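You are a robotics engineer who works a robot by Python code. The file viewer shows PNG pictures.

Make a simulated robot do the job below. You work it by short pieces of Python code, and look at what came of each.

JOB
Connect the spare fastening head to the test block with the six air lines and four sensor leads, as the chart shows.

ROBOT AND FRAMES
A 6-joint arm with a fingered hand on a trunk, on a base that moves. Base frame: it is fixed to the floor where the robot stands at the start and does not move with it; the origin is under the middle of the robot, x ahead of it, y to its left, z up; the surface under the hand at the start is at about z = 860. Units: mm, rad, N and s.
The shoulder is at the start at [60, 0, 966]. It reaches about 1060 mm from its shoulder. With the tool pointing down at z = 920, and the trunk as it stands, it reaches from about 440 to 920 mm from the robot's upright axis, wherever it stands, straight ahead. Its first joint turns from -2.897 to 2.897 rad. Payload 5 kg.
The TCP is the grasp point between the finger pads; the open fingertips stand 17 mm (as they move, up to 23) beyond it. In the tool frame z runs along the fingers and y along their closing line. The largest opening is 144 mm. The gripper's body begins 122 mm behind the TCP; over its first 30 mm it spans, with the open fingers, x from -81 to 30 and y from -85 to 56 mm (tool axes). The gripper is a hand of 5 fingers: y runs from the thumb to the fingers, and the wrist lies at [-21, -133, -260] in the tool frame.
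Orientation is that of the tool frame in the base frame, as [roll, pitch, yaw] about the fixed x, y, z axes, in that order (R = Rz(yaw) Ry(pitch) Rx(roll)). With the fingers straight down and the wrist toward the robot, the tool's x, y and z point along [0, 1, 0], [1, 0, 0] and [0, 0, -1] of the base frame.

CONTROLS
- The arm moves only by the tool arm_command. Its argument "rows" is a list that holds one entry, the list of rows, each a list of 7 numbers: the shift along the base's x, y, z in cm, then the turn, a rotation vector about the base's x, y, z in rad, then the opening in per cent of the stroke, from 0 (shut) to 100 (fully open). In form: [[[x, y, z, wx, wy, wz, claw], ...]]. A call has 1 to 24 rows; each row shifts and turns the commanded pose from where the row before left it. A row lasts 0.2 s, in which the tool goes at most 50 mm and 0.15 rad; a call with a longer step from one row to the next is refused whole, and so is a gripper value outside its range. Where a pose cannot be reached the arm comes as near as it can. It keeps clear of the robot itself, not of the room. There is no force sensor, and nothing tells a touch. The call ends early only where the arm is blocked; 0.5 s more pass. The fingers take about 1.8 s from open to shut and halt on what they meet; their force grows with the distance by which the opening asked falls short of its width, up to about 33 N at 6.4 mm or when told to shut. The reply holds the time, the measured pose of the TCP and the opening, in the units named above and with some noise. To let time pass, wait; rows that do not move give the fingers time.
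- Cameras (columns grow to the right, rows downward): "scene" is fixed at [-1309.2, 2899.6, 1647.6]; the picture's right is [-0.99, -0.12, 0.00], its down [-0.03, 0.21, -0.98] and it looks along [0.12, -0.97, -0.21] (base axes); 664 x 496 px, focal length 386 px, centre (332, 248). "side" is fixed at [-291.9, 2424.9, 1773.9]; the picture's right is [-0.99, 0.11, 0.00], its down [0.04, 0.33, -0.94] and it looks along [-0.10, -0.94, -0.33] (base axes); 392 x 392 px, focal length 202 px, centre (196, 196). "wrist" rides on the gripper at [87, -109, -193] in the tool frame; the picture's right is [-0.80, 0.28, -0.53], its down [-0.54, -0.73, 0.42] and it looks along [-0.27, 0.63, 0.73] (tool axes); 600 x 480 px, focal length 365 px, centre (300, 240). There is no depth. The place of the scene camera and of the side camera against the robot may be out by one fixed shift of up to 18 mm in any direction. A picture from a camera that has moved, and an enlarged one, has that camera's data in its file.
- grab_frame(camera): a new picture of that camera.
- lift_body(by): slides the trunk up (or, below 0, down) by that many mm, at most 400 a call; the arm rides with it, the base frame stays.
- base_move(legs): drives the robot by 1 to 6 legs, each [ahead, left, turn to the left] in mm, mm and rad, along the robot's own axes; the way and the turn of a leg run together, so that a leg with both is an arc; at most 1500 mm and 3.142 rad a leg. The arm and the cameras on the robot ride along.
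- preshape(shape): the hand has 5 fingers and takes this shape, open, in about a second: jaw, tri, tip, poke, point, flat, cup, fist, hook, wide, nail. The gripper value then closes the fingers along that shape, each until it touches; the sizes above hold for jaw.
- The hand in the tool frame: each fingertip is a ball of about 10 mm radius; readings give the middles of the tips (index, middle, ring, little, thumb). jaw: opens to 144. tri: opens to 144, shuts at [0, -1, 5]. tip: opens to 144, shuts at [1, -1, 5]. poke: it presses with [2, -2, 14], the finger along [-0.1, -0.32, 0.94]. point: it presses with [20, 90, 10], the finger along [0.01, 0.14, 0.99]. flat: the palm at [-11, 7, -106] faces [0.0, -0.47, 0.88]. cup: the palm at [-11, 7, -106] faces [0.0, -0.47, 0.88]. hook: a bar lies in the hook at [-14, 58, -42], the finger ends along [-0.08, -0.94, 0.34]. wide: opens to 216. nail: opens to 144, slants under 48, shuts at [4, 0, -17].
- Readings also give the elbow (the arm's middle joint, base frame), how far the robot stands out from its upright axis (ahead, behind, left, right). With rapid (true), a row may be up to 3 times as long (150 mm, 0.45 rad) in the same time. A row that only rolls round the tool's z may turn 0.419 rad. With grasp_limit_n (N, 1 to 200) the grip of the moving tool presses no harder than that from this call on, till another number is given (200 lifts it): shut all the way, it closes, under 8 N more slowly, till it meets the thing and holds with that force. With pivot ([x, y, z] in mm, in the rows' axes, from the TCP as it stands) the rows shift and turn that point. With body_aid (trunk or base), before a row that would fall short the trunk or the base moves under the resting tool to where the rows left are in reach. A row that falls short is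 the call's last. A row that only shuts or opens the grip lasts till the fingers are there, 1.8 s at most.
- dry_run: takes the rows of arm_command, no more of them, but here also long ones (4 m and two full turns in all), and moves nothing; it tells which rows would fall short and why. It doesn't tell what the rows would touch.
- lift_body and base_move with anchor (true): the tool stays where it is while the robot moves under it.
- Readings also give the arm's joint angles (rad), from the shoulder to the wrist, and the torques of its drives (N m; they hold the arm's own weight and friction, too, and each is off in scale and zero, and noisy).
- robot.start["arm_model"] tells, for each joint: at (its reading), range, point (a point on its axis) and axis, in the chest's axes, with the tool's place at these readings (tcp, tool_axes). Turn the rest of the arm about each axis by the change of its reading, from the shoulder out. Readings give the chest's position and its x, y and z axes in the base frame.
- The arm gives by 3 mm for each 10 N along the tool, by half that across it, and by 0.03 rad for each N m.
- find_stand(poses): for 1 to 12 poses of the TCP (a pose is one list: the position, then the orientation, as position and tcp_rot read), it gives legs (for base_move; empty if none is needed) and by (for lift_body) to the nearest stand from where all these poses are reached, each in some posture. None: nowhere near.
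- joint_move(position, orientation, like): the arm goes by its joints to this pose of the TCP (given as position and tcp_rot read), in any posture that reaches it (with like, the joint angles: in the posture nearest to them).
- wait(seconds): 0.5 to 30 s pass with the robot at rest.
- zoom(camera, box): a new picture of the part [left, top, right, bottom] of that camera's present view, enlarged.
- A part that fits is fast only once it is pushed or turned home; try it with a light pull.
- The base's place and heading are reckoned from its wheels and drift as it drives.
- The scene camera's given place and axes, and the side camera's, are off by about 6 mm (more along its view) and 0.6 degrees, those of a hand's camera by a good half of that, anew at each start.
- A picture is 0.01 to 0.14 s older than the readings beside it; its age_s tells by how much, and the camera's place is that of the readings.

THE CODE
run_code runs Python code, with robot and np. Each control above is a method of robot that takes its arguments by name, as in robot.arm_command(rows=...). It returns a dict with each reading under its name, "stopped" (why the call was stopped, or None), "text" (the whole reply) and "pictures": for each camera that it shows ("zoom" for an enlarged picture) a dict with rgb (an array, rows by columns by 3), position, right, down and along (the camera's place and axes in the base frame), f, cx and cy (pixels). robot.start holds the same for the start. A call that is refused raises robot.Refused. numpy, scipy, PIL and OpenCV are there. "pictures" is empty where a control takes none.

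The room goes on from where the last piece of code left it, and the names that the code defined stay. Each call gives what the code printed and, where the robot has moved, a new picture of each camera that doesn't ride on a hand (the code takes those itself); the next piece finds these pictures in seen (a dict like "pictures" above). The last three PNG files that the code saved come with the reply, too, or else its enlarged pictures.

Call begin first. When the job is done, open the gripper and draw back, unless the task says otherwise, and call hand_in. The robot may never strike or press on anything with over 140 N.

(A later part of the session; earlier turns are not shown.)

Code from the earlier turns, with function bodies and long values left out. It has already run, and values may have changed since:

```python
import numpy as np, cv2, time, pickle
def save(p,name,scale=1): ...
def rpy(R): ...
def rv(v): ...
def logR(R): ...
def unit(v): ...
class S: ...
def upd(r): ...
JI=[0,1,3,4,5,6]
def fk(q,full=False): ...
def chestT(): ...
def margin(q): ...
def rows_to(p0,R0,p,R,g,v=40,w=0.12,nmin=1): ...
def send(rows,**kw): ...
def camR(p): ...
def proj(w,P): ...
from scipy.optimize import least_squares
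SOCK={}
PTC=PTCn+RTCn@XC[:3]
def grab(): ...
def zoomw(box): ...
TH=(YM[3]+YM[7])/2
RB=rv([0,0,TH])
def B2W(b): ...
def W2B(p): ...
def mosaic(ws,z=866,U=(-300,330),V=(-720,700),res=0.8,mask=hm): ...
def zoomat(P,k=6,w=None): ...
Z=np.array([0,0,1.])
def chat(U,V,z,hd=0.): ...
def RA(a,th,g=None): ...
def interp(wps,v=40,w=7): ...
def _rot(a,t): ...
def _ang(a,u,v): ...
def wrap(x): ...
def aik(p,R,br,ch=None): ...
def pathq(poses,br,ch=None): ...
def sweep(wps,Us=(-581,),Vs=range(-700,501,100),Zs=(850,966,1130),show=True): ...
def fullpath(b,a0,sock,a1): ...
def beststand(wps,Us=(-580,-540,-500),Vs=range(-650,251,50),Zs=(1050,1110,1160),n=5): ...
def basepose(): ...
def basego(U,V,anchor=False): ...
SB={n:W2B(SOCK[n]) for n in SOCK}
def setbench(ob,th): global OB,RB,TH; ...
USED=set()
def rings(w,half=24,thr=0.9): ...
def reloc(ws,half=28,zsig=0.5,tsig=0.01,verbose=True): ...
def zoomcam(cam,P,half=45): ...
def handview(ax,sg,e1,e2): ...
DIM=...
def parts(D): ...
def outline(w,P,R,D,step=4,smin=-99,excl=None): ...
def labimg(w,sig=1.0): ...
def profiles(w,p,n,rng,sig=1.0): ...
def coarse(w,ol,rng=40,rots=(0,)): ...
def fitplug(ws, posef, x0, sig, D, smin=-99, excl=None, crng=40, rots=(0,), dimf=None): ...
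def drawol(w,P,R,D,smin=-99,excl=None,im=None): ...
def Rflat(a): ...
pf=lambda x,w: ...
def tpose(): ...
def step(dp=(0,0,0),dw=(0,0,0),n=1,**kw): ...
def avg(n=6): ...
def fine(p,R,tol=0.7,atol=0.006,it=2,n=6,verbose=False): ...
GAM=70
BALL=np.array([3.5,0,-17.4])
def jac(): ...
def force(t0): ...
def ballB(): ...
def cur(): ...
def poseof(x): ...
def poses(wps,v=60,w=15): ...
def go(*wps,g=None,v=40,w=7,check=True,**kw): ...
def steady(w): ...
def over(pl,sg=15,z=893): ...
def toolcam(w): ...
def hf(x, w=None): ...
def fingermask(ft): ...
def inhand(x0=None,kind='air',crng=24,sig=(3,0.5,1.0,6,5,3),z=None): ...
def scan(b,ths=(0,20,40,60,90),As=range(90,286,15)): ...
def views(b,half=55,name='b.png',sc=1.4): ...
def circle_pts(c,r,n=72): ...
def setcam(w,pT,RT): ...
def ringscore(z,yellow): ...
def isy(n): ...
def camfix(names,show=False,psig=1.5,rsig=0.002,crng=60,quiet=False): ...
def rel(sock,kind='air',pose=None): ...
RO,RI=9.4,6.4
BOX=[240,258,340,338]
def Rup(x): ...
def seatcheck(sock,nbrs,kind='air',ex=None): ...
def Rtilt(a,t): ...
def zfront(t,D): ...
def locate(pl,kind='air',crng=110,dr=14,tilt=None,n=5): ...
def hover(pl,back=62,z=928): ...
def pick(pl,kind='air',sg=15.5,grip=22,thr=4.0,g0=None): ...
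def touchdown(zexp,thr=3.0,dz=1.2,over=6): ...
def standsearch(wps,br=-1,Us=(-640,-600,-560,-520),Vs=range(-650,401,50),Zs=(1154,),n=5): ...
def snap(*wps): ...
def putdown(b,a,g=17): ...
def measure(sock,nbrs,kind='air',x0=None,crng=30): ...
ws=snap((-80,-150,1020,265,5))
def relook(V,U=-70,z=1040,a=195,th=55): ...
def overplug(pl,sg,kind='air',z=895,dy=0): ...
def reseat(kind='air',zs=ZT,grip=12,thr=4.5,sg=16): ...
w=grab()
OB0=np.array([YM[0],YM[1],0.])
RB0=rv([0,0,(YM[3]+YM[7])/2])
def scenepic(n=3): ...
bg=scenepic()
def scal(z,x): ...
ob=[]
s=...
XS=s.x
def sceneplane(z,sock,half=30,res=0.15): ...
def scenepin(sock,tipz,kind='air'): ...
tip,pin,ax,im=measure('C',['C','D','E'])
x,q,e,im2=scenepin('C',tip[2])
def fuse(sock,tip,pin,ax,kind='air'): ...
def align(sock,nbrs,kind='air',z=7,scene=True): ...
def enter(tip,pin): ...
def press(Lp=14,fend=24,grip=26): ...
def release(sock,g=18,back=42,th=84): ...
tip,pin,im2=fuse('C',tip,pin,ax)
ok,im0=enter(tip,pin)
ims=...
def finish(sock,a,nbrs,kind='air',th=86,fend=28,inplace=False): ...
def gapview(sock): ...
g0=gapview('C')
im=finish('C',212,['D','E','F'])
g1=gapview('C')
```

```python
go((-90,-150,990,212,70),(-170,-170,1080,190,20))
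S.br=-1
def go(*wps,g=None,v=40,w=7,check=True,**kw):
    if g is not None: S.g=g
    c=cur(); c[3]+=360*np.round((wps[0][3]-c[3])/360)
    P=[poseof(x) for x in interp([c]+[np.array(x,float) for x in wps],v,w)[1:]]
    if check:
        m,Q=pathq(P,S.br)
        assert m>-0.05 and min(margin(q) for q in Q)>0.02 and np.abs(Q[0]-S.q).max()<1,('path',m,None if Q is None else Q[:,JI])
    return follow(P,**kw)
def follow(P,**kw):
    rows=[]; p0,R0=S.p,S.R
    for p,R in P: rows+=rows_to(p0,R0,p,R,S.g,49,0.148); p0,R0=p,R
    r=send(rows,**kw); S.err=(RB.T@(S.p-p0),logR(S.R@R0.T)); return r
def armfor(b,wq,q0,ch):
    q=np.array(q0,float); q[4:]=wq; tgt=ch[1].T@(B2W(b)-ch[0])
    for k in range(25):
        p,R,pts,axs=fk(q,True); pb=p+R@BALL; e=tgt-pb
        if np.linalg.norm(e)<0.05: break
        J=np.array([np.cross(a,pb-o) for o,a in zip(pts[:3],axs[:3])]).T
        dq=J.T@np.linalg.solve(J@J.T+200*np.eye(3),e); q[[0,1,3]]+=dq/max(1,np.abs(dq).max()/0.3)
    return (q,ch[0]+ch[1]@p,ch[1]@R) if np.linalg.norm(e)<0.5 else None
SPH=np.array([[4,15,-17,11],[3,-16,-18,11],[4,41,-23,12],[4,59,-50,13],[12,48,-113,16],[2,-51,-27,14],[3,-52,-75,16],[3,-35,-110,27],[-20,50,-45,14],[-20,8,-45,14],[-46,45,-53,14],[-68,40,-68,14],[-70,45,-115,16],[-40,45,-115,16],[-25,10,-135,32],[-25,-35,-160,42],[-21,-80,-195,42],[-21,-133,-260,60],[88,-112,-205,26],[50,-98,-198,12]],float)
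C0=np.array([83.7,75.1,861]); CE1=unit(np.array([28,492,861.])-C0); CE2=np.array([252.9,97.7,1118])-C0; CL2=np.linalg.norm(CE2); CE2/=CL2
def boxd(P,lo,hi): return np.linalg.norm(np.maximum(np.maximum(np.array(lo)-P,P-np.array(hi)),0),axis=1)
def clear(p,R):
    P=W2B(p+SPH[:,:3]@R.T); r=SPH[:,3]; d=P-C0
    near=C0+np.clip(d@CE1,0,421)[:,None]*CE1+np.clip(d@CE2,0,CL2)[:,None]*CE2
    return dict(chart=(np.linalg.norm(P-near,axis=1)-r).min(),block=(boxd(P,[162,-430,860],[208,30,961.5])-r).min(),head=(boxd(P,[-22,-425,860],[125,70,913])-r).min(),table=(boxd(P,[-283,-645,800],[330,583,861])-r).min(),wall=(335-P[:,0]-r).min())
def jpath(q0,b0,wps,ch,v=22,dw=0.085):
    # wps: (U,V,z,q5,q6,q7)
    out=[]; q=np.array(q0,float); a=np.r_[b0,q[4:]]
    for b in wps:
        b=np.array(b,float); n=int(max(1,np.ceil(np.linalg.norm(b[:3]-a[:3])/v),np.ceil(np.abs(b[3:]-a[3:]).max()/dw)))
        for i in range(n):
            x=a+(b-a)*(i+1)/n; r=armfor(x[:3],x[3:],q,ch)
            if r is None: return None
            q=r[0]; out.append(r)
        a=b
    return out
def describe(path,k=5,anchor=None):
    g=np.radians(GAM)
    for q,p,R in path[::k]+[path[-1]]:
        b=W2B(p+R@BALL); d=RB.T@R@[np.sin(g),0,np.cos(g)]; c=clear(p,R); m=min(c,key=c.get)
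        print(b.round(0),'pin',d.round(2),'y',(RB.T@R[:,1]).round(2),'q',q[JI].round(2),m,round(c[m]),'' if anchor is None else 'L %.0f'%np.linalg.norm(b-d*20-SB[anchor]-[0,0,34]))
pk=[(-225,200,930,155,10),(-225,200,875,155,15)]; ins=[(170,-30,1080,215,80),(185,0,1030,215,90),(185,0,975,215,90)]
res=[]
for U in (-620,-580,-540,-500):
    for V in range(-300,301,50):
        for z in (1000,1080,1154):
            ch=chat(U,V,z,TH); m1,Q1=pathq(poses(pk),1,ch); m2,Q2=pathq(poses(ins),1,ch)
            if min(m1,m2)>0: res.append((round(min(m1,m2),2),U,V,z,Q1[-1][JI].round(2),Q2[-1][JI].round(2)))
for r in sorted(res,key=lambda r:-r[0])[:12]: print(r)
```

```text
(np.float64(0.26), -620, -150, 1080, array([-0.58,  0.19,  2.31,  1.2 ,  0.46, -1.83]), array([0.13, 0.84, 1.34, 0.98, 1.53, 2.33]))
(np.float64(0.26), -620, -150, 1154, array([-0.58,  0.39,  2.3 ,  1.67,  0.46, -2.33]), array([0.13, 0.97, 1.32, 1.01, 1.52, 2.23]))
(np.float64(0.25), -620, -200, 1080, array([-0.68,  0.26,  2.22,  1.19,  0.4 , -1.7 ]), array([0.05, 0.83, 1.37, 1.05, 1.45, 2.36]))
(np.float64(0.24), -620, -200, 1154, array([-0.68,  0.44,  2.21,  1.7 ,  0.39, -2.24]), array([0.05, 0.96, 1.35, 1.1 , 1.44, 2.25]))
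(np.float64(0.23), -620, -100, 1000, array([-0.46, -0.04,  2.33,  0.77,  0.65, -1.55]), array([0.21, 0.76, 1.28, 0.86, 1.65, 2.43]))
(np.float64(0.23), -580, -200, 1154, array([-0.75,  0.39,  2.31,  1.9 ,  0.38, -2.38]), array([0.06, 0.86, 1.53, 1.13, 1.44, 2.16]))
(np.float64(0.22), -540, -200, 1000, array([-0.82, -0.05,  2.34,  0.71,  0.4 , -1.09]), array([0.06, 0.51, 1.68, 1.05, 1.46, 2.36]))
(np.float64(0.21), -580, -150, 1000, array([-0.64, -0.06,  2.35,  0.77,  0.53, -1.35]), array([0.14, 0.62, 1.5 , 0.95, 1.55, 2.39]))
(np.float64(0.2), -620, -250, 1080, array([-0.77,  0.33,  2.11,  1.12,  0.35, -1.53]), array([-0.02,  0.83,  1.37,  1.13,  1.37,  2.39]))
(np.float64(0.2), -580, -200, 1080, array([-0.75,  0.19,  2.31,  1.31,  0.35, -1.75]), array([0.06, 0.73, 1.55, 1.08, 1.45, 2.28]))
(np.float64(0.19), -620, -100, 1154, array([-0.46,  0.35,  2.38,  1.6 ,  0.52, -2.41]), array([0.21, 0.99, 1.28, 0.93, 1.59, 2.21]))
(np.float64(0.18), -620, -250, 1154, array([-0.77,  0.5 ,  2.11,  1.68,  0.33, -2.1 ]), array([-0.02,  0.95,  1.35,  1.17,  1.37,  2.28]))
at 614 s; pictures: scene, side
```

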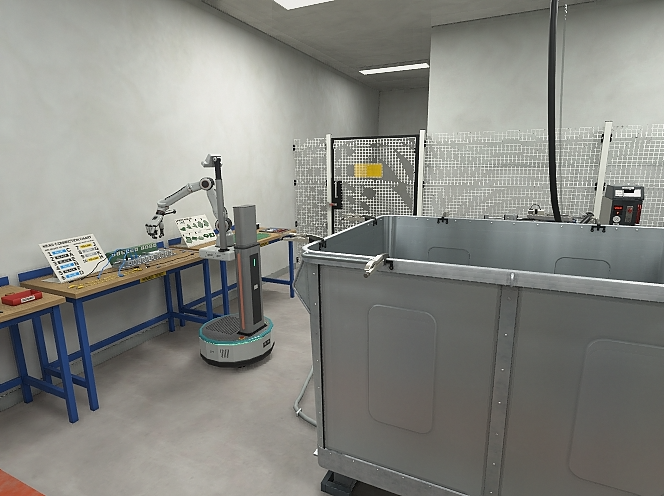

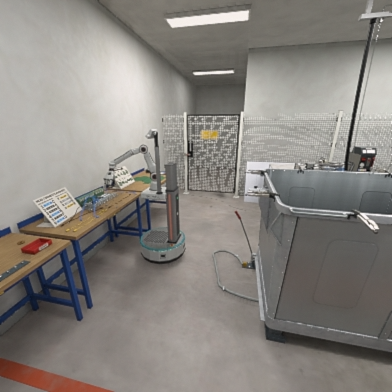

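```python
ch=chat(-620,-150,1100,TH)
q0=aik(*poseof((-215,190,960,150,10)),1,ch); q1=aik(*poseof((165,-25,1085,215,80)),1,ch); print(q0,q1)
wps=[(-180,150,1080,0.7,0.55,-0.6),(-80,90,1180,0.5,0.7,0.7),(50,30,1190,0.6,1.0,1.7),(165,-25,1085,*q1[4:])]
path=jpath(q0,(-215,190,960),wps,ch); describe(path,3,'C'); print(len(path))
```

```text
[-0.519  0.071  0.     2.264  0.871  0.6   -1.467] [0.15  0.683 0.    1.284 0.745 1.593 2.669]
[-212.  186.  971.] pin [-0.82  0.55 -0.15] y [0.55 0.83 0.  ] q [-0.51  0.04  2.27  0.86  0.6  -1.39] table 99 L 326
[-202.  175. 1004.] pin [-0.71  0.7  -0.08] y [0.7  0.71 0.01] q [-0.47 -0.05  2.29  0.81  0.58 -1.15] table 132 L 315
[-193.  165. 1036.] pin [-0.57  0.82 -0.  ] y [0.82 0.57 0.02] q [-0.44 -0.13  2.31  0.76  0.57 -0.92] table 164 L 308
[-183.  154. 1069.] pin [-0.42  0.91  0.09] y [0.91 0.42 0.01] q [-0.41 -0.22  2.33  0.72  0.55 -0.68] head 181 L 306
[-168.  142. 1093.] pin [-0.22  0.95  0.21] y [ 0.97  0.24 -0.04] q [-0.37 -0.25  2.32  0.68  0.57 -0.44] head 188 L 300
[-149.  131. 1111.] pin [-0.01  0.95  0.32] y [ 0.99  0.06 -0.14] q [-0.32 -0.26  2.3   0.64  0.6  -0.19] head 191 L 293
[-130.  120. 1130.] pin [0.21 0.89 0.41] y [ 0.96 -0.11 -0.26] q [-0.28 -0.26  2.27  0.6   0.62  0.05] head 196 L 290
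[-111.  109. 1149.] pin [0.41 0.78 0.47] y [ 0.89 -0.24 -0.38] q [-0.25 -0.27  2.24  0.56  0.65  0.29] head 202 L 289
[ -93.   97. 1168.] pin [0.59 0.64 0.49] y [ 0.8  -0.34 -0.5 ] q [-0.22 -0.26  2.21  0.52  0.68  0.54] head 211 L 290
[ -69.   85. 1181.] pin [0.76 0.45 0.48] y [ 0.65 -0.4  -0.65] q [-0.19 -0.24  2.17  0.51  0.72  0.78] head 215 L 289
[ -37.   70. 1183.] pin [0.91 0.18 0.37] y [ 0.42 -0.38 -0.83] q [-0.14 -0.17  2.1   0.53  0.8   1.03] head 210 L 281
[  -4.   55. 1186.] pin [ 0.98 -0.07  0.2 ] y [ 0.17 -0.28 -0.94] q [-0.1  -0.09  2.02  0.56  0.88  1.28] head 210 L 276
[  28.   40. 1188.] pin [ 0.96 -0.28 -0.01] y [-0.05 -0.12 -0.99] q [-0.06 -0.01  1.94  0.58  0.95  1.53] chart 205 L 276
[  60.   25. 1181.] pin [ 0.86 -0.43 -0.29] y [-0.27  0.1  -0.96] q [-0.02  0.09  1.84  0.61  1.05  1.78] chart 186 L 272
[  88.   12. 1155.] pin [ 0.65 -0.46 -0.6 ] y [-0.48  0.37 -0.8 ] q [0.03 0.23 1.72 0.65 1.2  2.02] chart 162 L 257
[ 117.   -2. 1129.] pin [ 0.37 -0.39 -0.84] y [-0.6   0.6  -0.54] q [0.08 0.38 1.58 0.68 1.35 2.27] chart 138 L 245
[ 146.  -16. 1103.] pin [ 0.06 -0.23 -0.97] y [-0.61  0.76 -0.22] q [0.12 0.56 1.41 0.72 1.49 2.51] chart 116 L 240
[ 165.  -25. 1085.] pin [-0.14 -0.1  -0.98] y [-0.57  0.82 -0.  ] q [0.15 0.68 1.28 0.74 1.59 2.67] chart 105 L 239
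51
at 614 s; pictures: none, as the robot has not moved
```

```python
def switch(x,br):
    p,R=poseof(x); q=aik(p,R,br); assert q is not None and margin(q)>0.05,q
    upd(robot.joint_move(position=p.tolist(),orientation=rpy(R).tolist(),like=q.tolist())); S.br=br; print('switch',S.q,cur())
go((-200,-450,1150,170,15)); basego(-620,-150); upd(robot.lift_body(by=-50)); print(cur())
go((-190,-120,1200,160,20))
switch((-190,-120,1200,160,20),1)
w=relook(-230,U=-110,z=1050,a=150,th=30)
ws=snap((-230,0,1080,120,0),(-260,130,1020,120,0)); save(mosaic(ws,V=(-50,550),U=(-300,100),res=0.5),'a.png'); save(np.hstack([w['rgb']]+[w['rgb'] for w in ws]),'b.png')
```

```text
base (array([-614.531, -153.642]), np.float64(-0.0031942686722768454))
[-192.943 -103.511 1099.532  169.744   15.13 ]
Traceback (most recent call last):
  File "code73", line 7, in <module>
    switch((-190,-120,1200,160,20),1)
    ~~~~~~^^^^^^^^^^^^^^^^^^^^^^^^^^^
  File "code73", line 4, in switch
    upd(robot.joint_move(position=p.tolist(),orientation=rpy(R).tolist(),like=q.tolist())); S.br=br; print('switch',S.q,cur())
        ~~~~~~~~~~~~~~~~^^^^^^^^^^^^^^^^^^^^^^^^^^^^^^^^^^^^^^^^^^^^^^^^^^^^^^^^^^^^^^^^^
Refused: it found no way there; nothing moved
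at 621 s; pictures: scene, side
```

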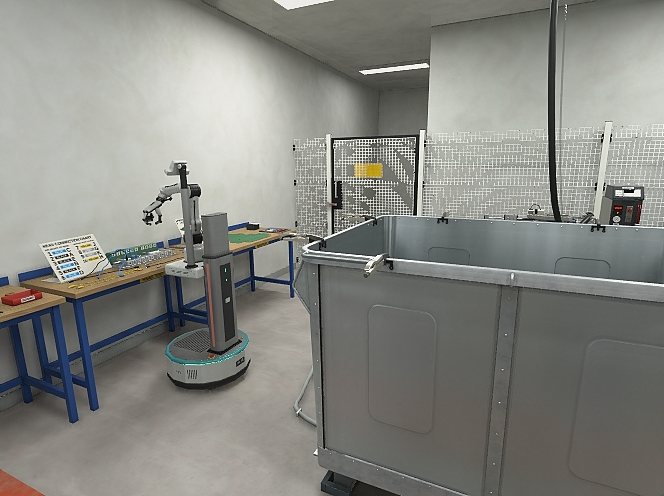

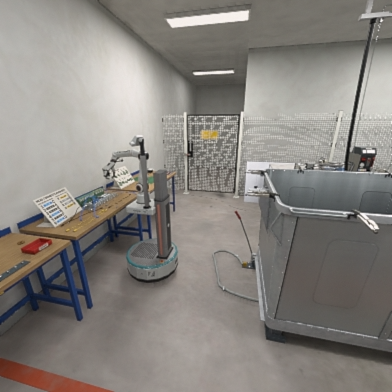

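```python
print(S.q)
path=jpath(S.q,ballB(),[(-60,-250,1230,-1.2,-0.6,1.0),(-30,-300,1230,0.6,-0.4,-0.8)],chestT()); describe(path,5)
r=armfor((-30,-300,1230),(0.6,0.5,-0.8),path[-1][0],chestT()); print(r[0])
```

```text
[ 0.274 -0.26   0.     1.965 -1.969 -1.705  2.065]
[-180. -130. 1202.] pin [-0.81  0.43 -0.39] y [0.43 0.9  0.09] q [ 0.35 -0.31  2.03 -1.91 -1.62  1.98] head 316 
[-130. -180. 1213.] pin [-0.37  0.75 -0.54] y [0.65 0.63 0.43] q [ 0.55 -0.48  2.31 -1.61 -1.2   1.57] head 306 
[ -80. -230. 1225.] pin [ 0.01  0.82 -0.57] y [0.7  0.4  0.59] q [ 0.51 -0.51  2.42 -1.32 -0.77  1.16] head 292 
[ -56. -257. 1230.] pin [ 0.19  0.8  -0.57] y [0.7  0.29 0.65] q [ 0.43 -0.49  2.46 -0.95 -0.57  0.75] head 287 
[ -49. -268. 1230.] pin [ 0.31  0.76 -0.57] y [0.68 0.24 0.69] q [ 0.37 -0.49  2.5  -0.55 -0.53  0.35] head 282 
[ -42. -280. 1230.] pin [ 0.39  0.71 -0.58] y [0.69 0.19 0.7 ] q [ 0.3  -0.47  2.5  -0.14 -0.48 -0.06] head 281 
[ -35. -291. 1230.] pin [ 0.44  0.67 -0.6 ] y [0.73 0.13 0.67] q [ 0.23 -0.44  2.47  0.27 -0.44 -0.47] head 281 
[ -30. -300. 1230.] pin [ 0.45  0.64 -0.62] y [0.76 0.08 0.64] q [ 0.19 -0.42  2.42  0.6  -0.4  -0.8 ] head 282 
[ 0.447 -0.299  0.     2.099  0.6    0.5   -0.8  ]
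at 621 s; pictures: none, as the robot has not moved
```

```python
def jgo(*wps,minclear=15,**kw):
    path=jpath(S.q,ballB(),wps,chestT()); assert path is not None,'no path'
    m=min(margin(q) for q,p,R in path); c=min(min(clear(p,R).values()) for q,p,R in path[1:] or path)
    assert m>0.03 and c>minclear,(m,c)
    r=follow([(p,R) for q,p,R in path],**kw); d=np.abs(S.q-path[-1][0]).max()
    if d>0.15: print('JOINTS DIFFER',S.q,path[-1][0])
    return r
def flip(b,q5,q7,br):
    jgo((*b,q5,-0.45*br,q7)); q,p,R=armfor(b,(q5,0.45*br,q7),S.q,chestT())
    upd(robot.joint_move(position=p.tolist(),orientation=rpy(R).tolist(),like=q.tolist())); S.br=br; print('flip',S.q,ballB())
jgo((20,-250,1250,-1.2,-0.7,1.0)); flip((60,-280,1250),0.6,-0.8,1)
x=(-110,-230,1060,130,20); q=aik(*poseof(x),1); print(q); jgo((*x[:3],*q[4:])); print(cur())
ws=snap(x); reloc(ws); w=ws[0]
ws=snap((-230,0,1080,120,0),(-260,130,1020,120,0)); save(mosaic(ws,V=(-50,550),U=(-300,100),res=0.5),'a.png'); save(np.hstack([w['rgb']]+[w['rgb'] for w in ws]),'b.png')
```

```text
flip [ 0.34  -0.091  0.     1.874  0.604  0.449 -0.805] [  59.485 -279.839 1249.123]
[ 0.455 -0.048  0.     2.107  0.45   1.104 -1.868]
[-110.53  -230.838 1060.791  129.821   20.115]
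reloc ['D', 'E', 'F', 'G'] shift [1.168 4.029 0.105] dth 0.0005 rms px 0.02
Traceback (most recent call last):
  File "code75", line 15, in <module>
    ws=snap((-230,0,1080,120,0),(-260,130,1020,120,0)); save(mosaic(ws,V=(-50,550),U=(-300,100),res=0.5),'a.png'); save(np.hstack([w['rgb']]+[w['rgb'] for w in ws]),'b.png')
  File "code55", line 7, in snap
    go(x); avg(2); ws.append(steady(grab()))
    ~~^^^
  File "code71", line 10, in go
    assert m>-0.05 and min(margin(q) for q in Q)>0.02 and np.abs(Q[0]-S.q).max()<1,('path',m,None if Q is None else Q[:,JI])
           ^^^^^^^^^^^^^^^^^^^^^^^^^^^^^^^^^^^^^^^^^^^^^^^^^^^^^^^^^^^^^^^^^^^^^^^
AssertionError: ('path', np.float64(0.011198518492279153), array([[-0.131, -0.448,  2.509,  0.601,  0.845, -1.039],
       [-0.26 , -0.433,  2.537,  0.644,  0.713, -0.93 ],
       [-0.388, -0.4  ,  2.552,  0.687,  0.58 , -0.822],
       [-0.511, -0.349,  2.554,  0.732,  0.45 , -0.721]]))
at 640 s; pictures: scene, side
```

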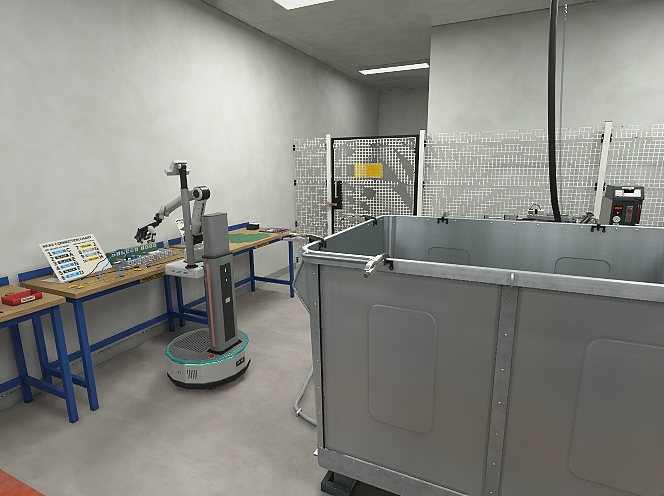

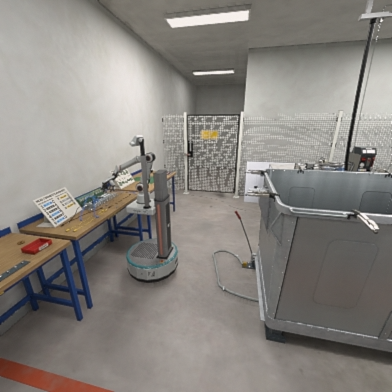

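```python
ws=snap((-170,80,1090,150,5),(-170,200,1070,140,5)); save(mosaic(ws,V=(-50,550),U=(-300,100),res=0.5),'a.png'); save(np.hstack([w['rgb'] for w in ws]),'b.png',1.4)
```

```text
at 644 s; pictures: scene, side, a.png, b.png
```

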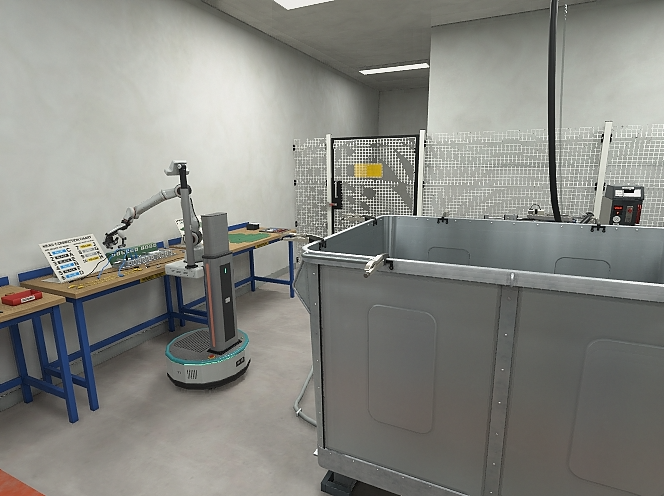

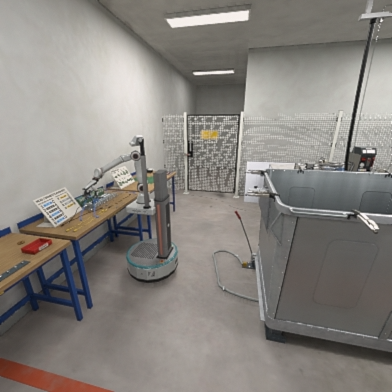

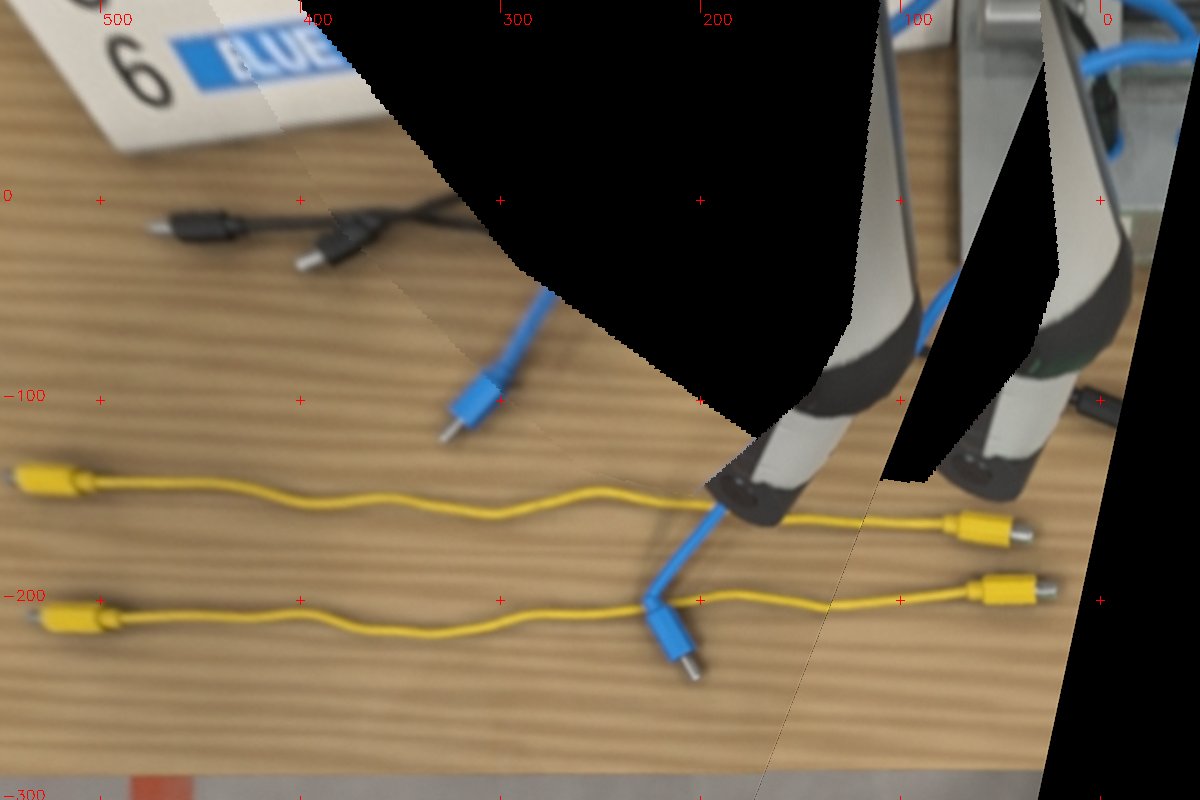

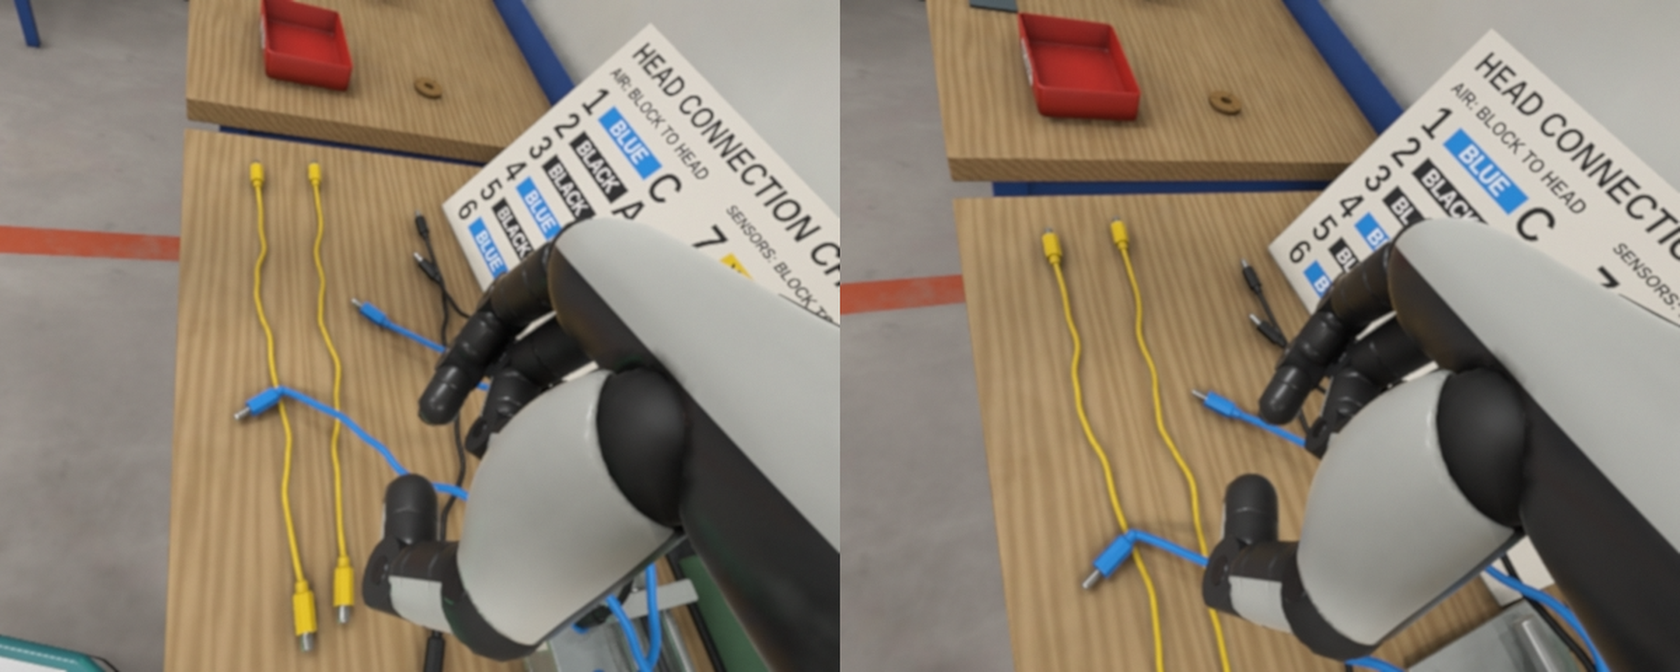

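```python
pl=[-227,209,867,208]; print(pathq(poses([hover(pl),(-214,217,873,208,8)]),1))
go((-175,230,1010,195,5),hover(pl,back=55,z=945),g=17); pl,im,w=locate(pl,tilt=8); save(np.hstack([w['rgb'],im]),'a.png',1.4)
```

```text
(np.float64(0.7359195458163321), array([[-0.549,  0.745,  0.   ,  1.403,  0.195,  1.626, -2.16 ],
       [-0.554,  0.678,  0.   ,  1.578,  0.296,  1.447, -2.203],
       [-0.559,  0.626,  0.   ,  1.735,  0.406,  1.28 , -2.266]]))
plug [-225.729  207.987  867.375  209.345    4.991] med 0.24 [np.float64(0.92)]
at 649 s; pictures: scene, side, a.png
```

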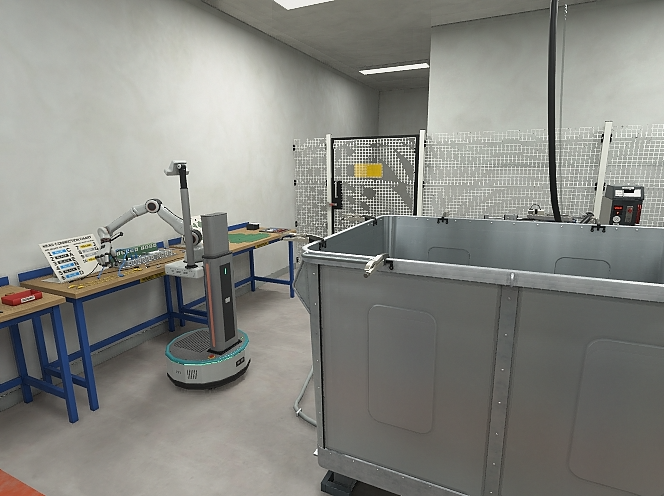

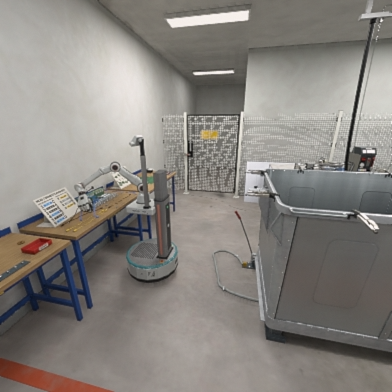

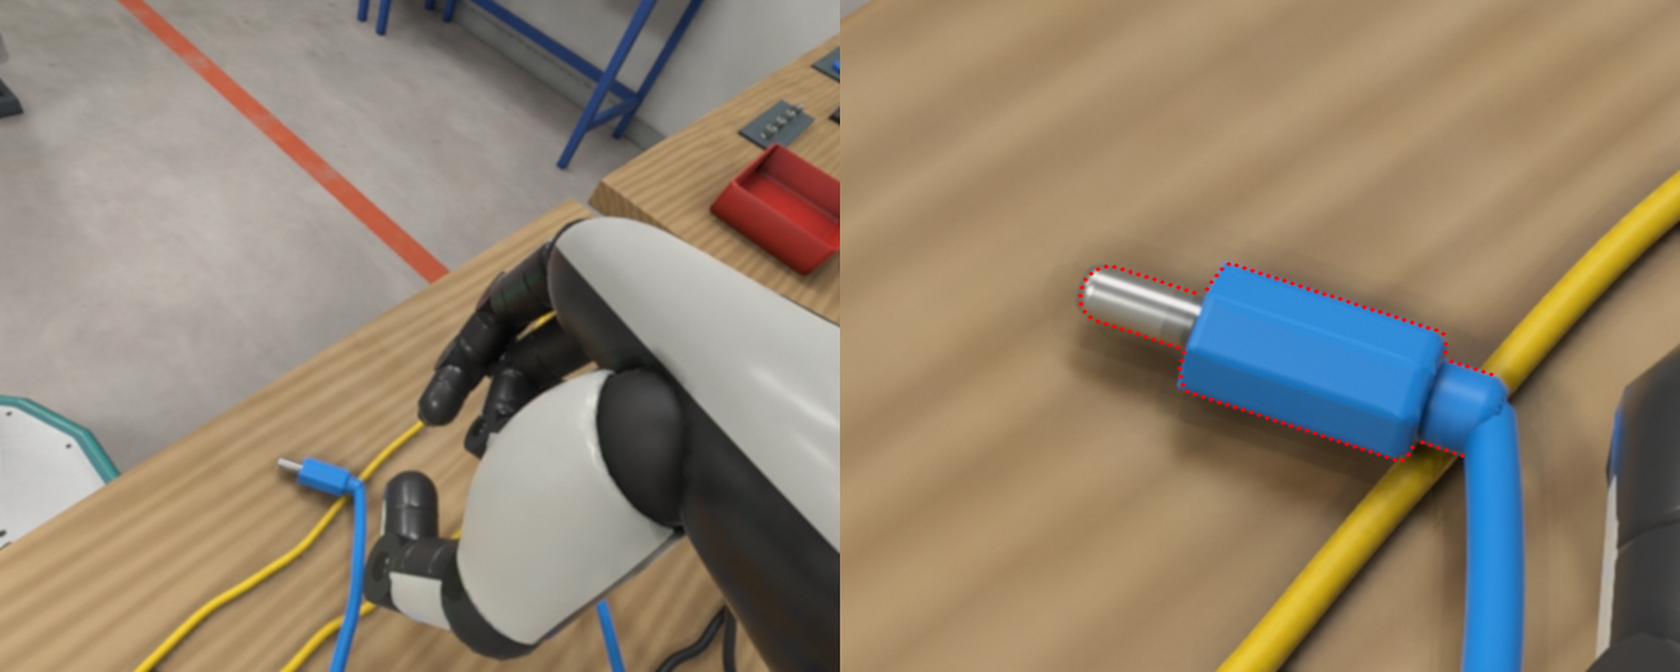

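```python
def highpick(pl,sg=15.5,zb=877.2,kind='air'):
    S.g=15 if kind=='air' else 17; step(); overplug(pl,sg,z=900); step((0,0,zb-ballB()[2]),n=4); avg(1); z0=zoomw(BOX)
    S.g=0; step(grasp_limit_n=7); step(); w1=S.w; step((0,0,9),n=2); print('high pinch',w1,S.w); return np.hstack([z0['rgb'],zoomw(BOX)['rgb']])
im=highpick(pl,15); go((-238,205,888,180,0),v=10); im2=zoomw(BOX)['rgb']; save(np.hstack([im,im2]),'a.png'); print(S.w)
```

```text
over [-0.369  0.735 -0.684]
high pinch 5.7 5.7
5.7
at 660 s; pictures: scene, side, a.png
```

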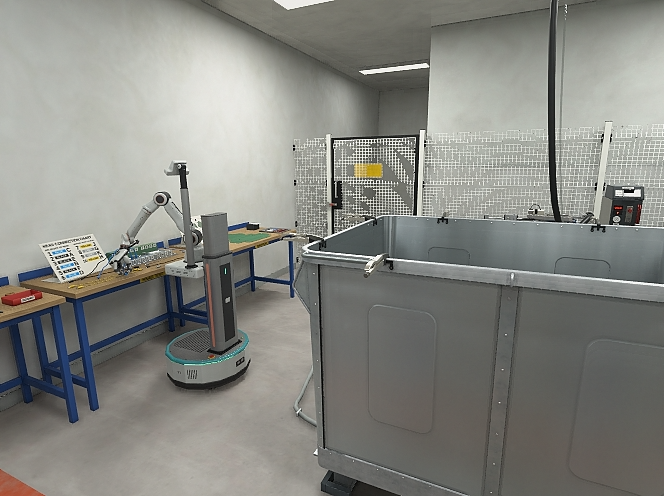

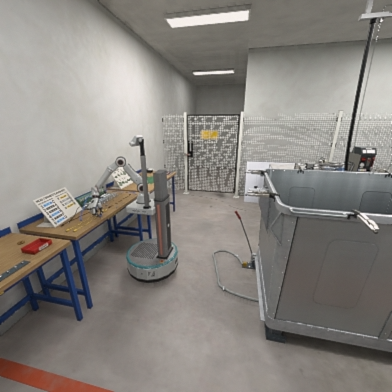

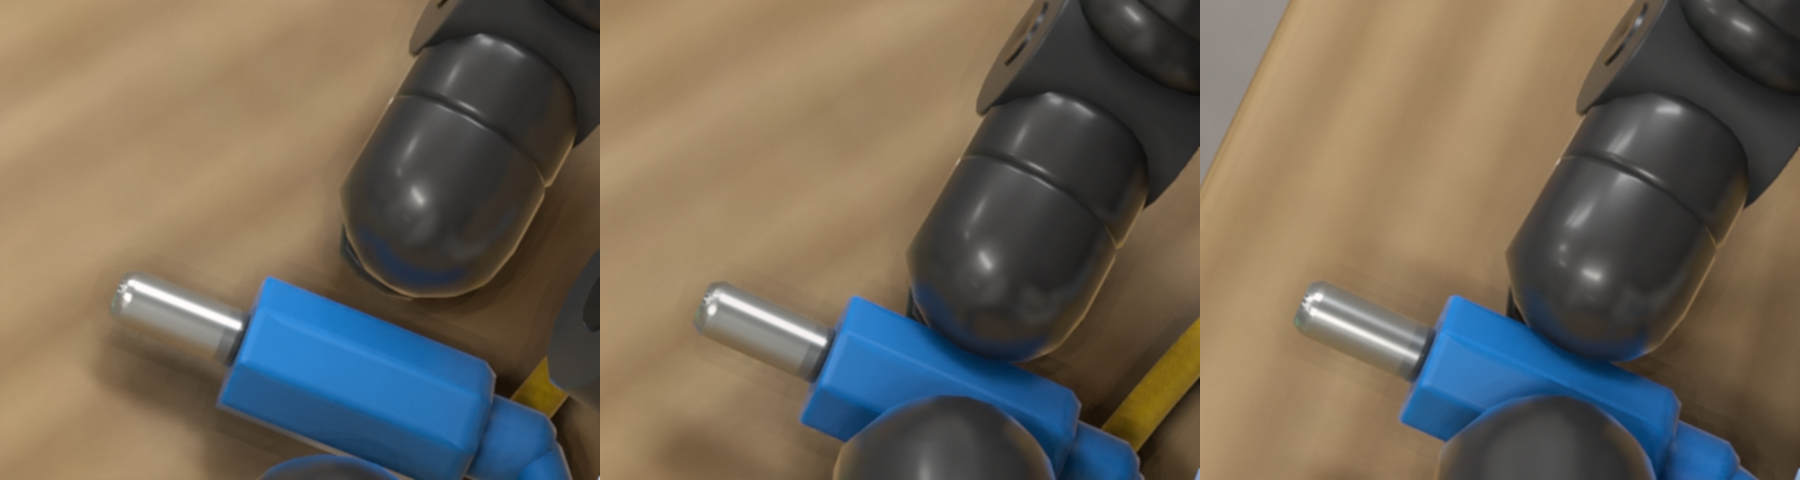

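```python
im0=reseat(sg=15)
go((-215,190,960,160,8),v=25)
q1=aik(*poseof((165,-25,1085,215,80)),1)
jgo((-180,150,1080,0.7,0.55,-0.6),(-80,90,1180,0.5,0.7,0.7)); z1=zoomcam('scene',B2W([0,50,1030]),42); print(S.w)
jgo((50,30,1190,0.6,1.0,1.7),(165,-25,1085,*q1[4:])); z2=zoomcam('scene',B2W([0,50,1030]),42); print(S.w,cur())
save(np.hstack([z1['rgb'],z2['rgb']]),'b.png',1.4); x,im=inhand(S.hx,crng=40,sig=(3,1,1,15,4,20)); save(np.hstack([im0,im,grab()['rgb']]),'a.png')
```

```text
touch  [876.7 875.7 F1.0] [875.3 874.7 F0.0] [873.9 873.5 F-0.1] [872.5 872.7 F3.0] [871.1 871.6 F7.8]
grip 10.6 9.1 [5.2, 14.2, -15.6] [2.4, -15.4, -18.9]
inhand [16.049  1.567 -4.219  0.491  1.042  5.155] med 0.35 [np.float64(0.64)] ymid 1.0 w 8.6 tip px [ 94.816 291.743]
6.0
4.6 [ 165.899  -24.688 1083.598  215.068   80.218]
inhand [16.415  2.129 -7.003  0.375  1.247 -9.966] med 0.45 [np.float64(0.87)] ymid 1.2 w 4.6 tip px [ 85.695 307.316]
at 691 s; pictures: scene, side, b.png, a.png
```

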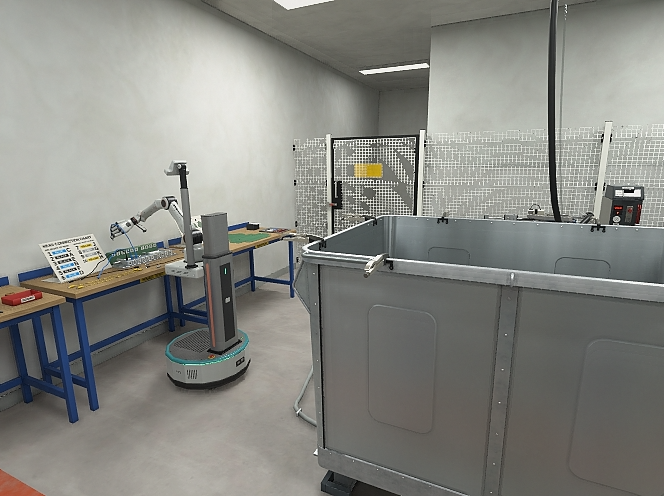

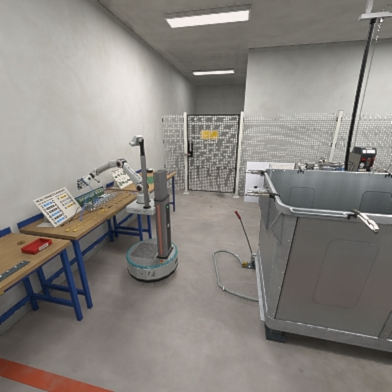

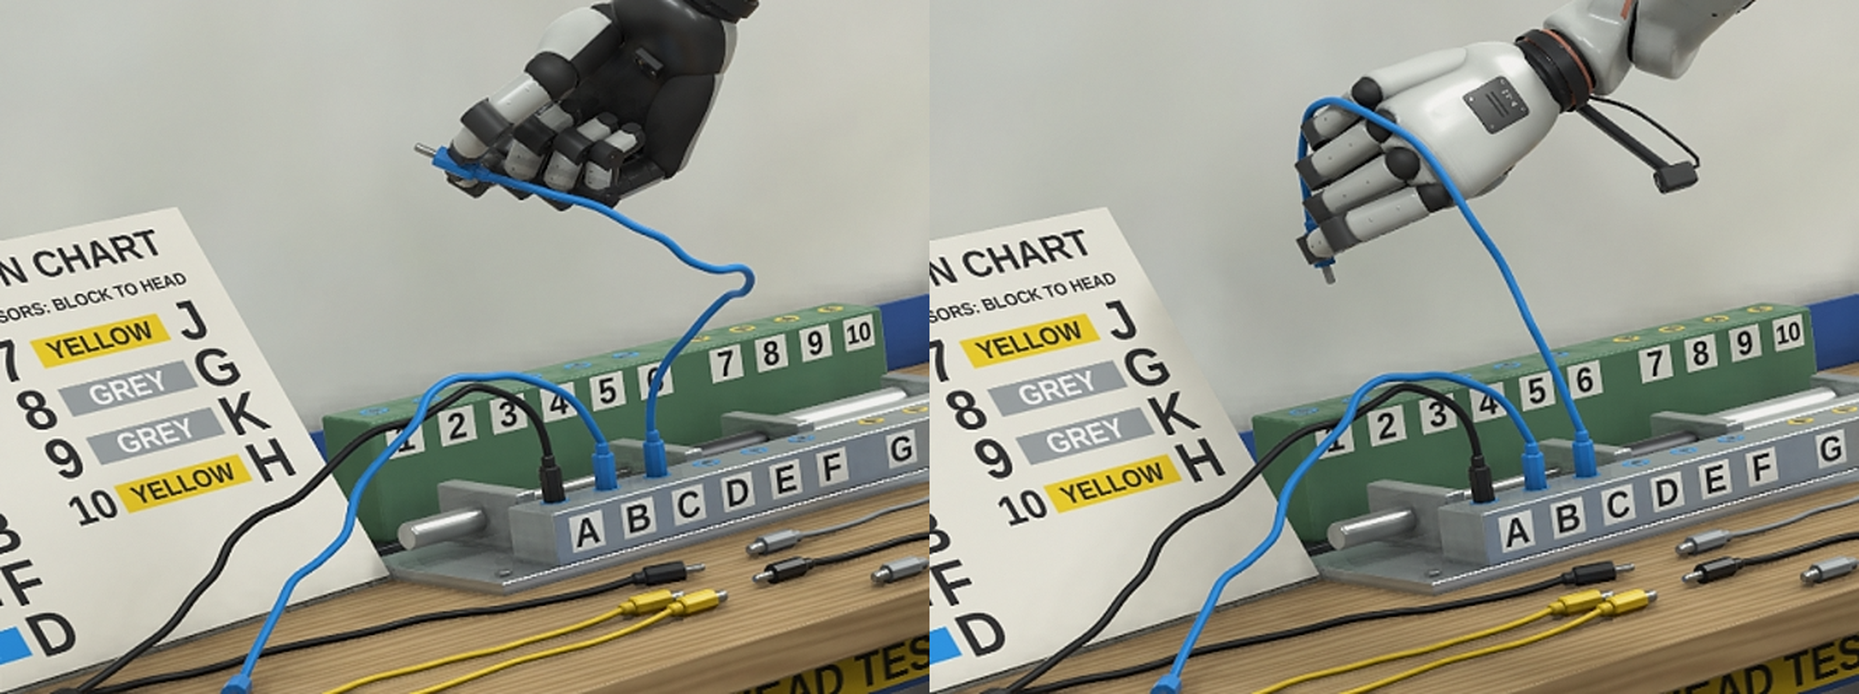

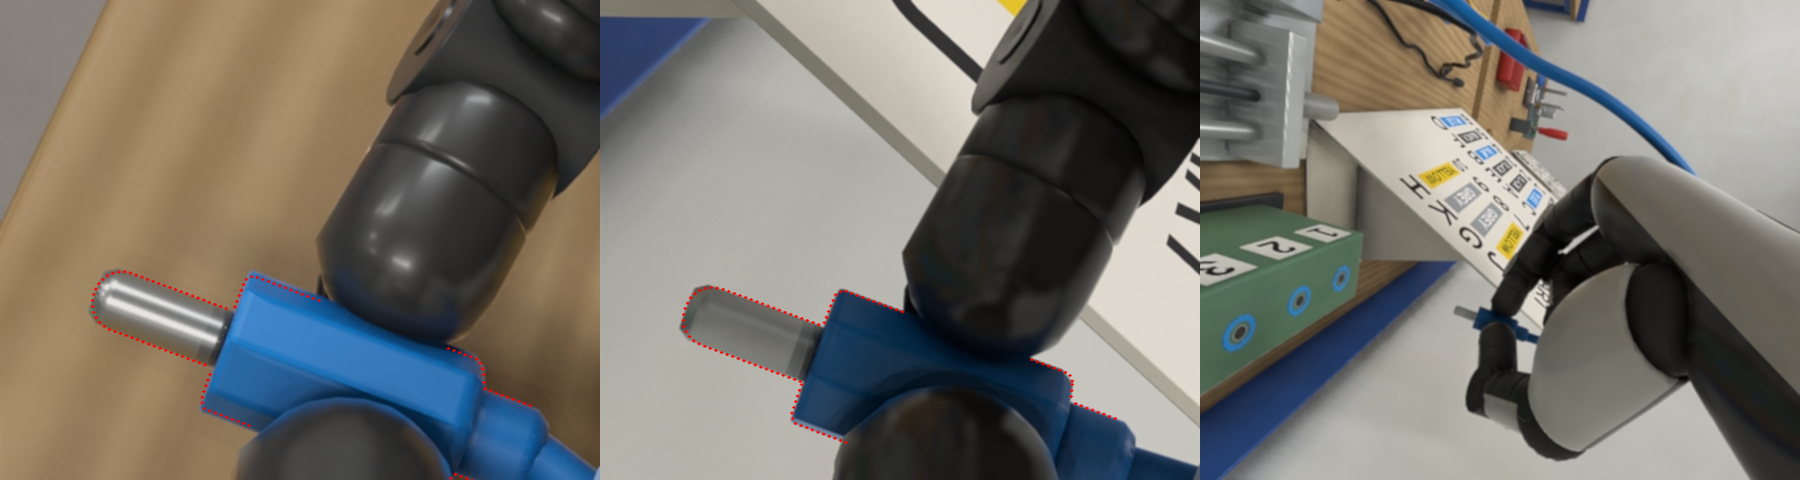

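```python
def measure(sock,nbrs,kind='air',x0=None,crng=30):
    avg(2); ft=np.array(S.r['fingertips']); ym=-(ft[0][1]+ft[4][1])/2
    up=np.interp(S.w-(DIM[kind]['af']-13.2),[4,6,8.6,12.5],[-7.5,-6,-4.2,-2.5])
    x0=S.hx*[1,0,0,1,1,1]+[0,ym+1.0,up,0,0,0] if x0 is None else x0
    x,im=inhand(x0,kind,crng=crng,sig=(3,1,0.8,15,4,20)); camfix(nbrs); return (*rel(sock,kind),im)
def insert(sock,nbrs,kind='air',scene=True):
    measure(sock,nbrs,kind); tip,pin,im=align(sock,nbrs,kind,scene=scene); ims=[im]; ok=False
    if np.hypot(*tip[:2])<2.2:
        ok,im2=enter(tip,pin); ims.append(im2)
    save(np.hstack(ims),'a.png')
    if ok:
        i1=press(DIM[kind]['Lp']); i2=release(sock,18 if kind=='air' else 20); save(np.hstack([i1,i2,gapview(sock)]),'c.png')
    return ok
go((180,-3,1032,215,90),v=15)
ok=insert('1',['1','2','3']); views([30,30,1000],42)
```

```text
inhand [16.09   2.014 -7.641  0.417  1.014 -3.327] med 0.16 [np.float64(0.76)] ymid 1.3 w 4.3 tip px [ 88.401 309.825]
camfix [('1', np.float32(0.86)), ('2', np.float32(0.89)), ('3', np.float32(0.88))] cam shift [-0.829  0.554  0.166] rot [ 1.471 -0.529 -1.895] med 0.27 bias 1.08
tip rel [ 1.254  0.566 41.189] pinch axis pt [ 1.146  0.905 71.277] tilt 0.7 axis [ 0.004 -0.011 -1.   ]
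tip rel [ 1.254  0.566 41.189] pinch axis pt [ 1.146  0.905 71.277] tilt 0.7 axis [ 0.004 -0.011 -1.   ]
inhand [16.078  1.844 -7.963  2.98  -0.44  -4.823] med 0.17 [np.float64(0.85)] ymid 1.3 w 4.3 tip px [ 89.286 309.636]
camfix [('1', np.float32(0.82)), ('2', np.float32(0.83)), ('3', np.float32(0.87))] cam shift [-0.351 -0.547  0.271] rot [ 1.665  0.792 -0.456] med 0.29 bias 1.07
tip rel [0.857 1.235 7.517] pinch axis pt [ 0.123  0.155 37.567] tilt 2.5 axis [ 0.024  0.036 -0.999]
scene: pin at -1.35 mm (score 29) along [-0.563 -0.827]
  range correction 0.1
inhand [16.094  1.824 -7.984  0.329  0.952 -4.186] med 0.14 [np.float64(0.79)] ymid 1.3 w 4.3 tip px [ 88.672 309.489]
camfix [('1', np.float32(0.81)), ('2', np.float32(0.8)), ('3', np.float32(0.84))] cam shift [ 0.544 -0.018  1.597] rot [ 2.771  1.343 -0.615] med 0.28 bias 1.12
tip rel [-0.246 -1.03   6.845] pinch axis pt [-0.268 -0.711 36.937] tilt 0.6 axis [ 0.001 -0.011 -1.   ]
scene: pin at 0.30 mm (score 31) along [-0.563 -0.827]
  range correction 0.7
fused tip [ 0.068 -0.46   6.845]
enter  [-1.5 F0.8] [-2.8 F1.3] [-5.1 F2.9] [-6.3 F4.8] [-6.7 F6.4] w 4.4 ok True
press  [-7.5 F7] [-9.1 F9] [-10.3 F12] [-10.9 F15] [-13.9 F11] [-14.9 F13] [-14.9 F19] [-14.9 F21] [-16.5 F22] [-17.9 F24] Fxy [-4.463 -1.842] w 2.7
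at 721 s; pictures: scene, side, a.png, c.png, b.png
```

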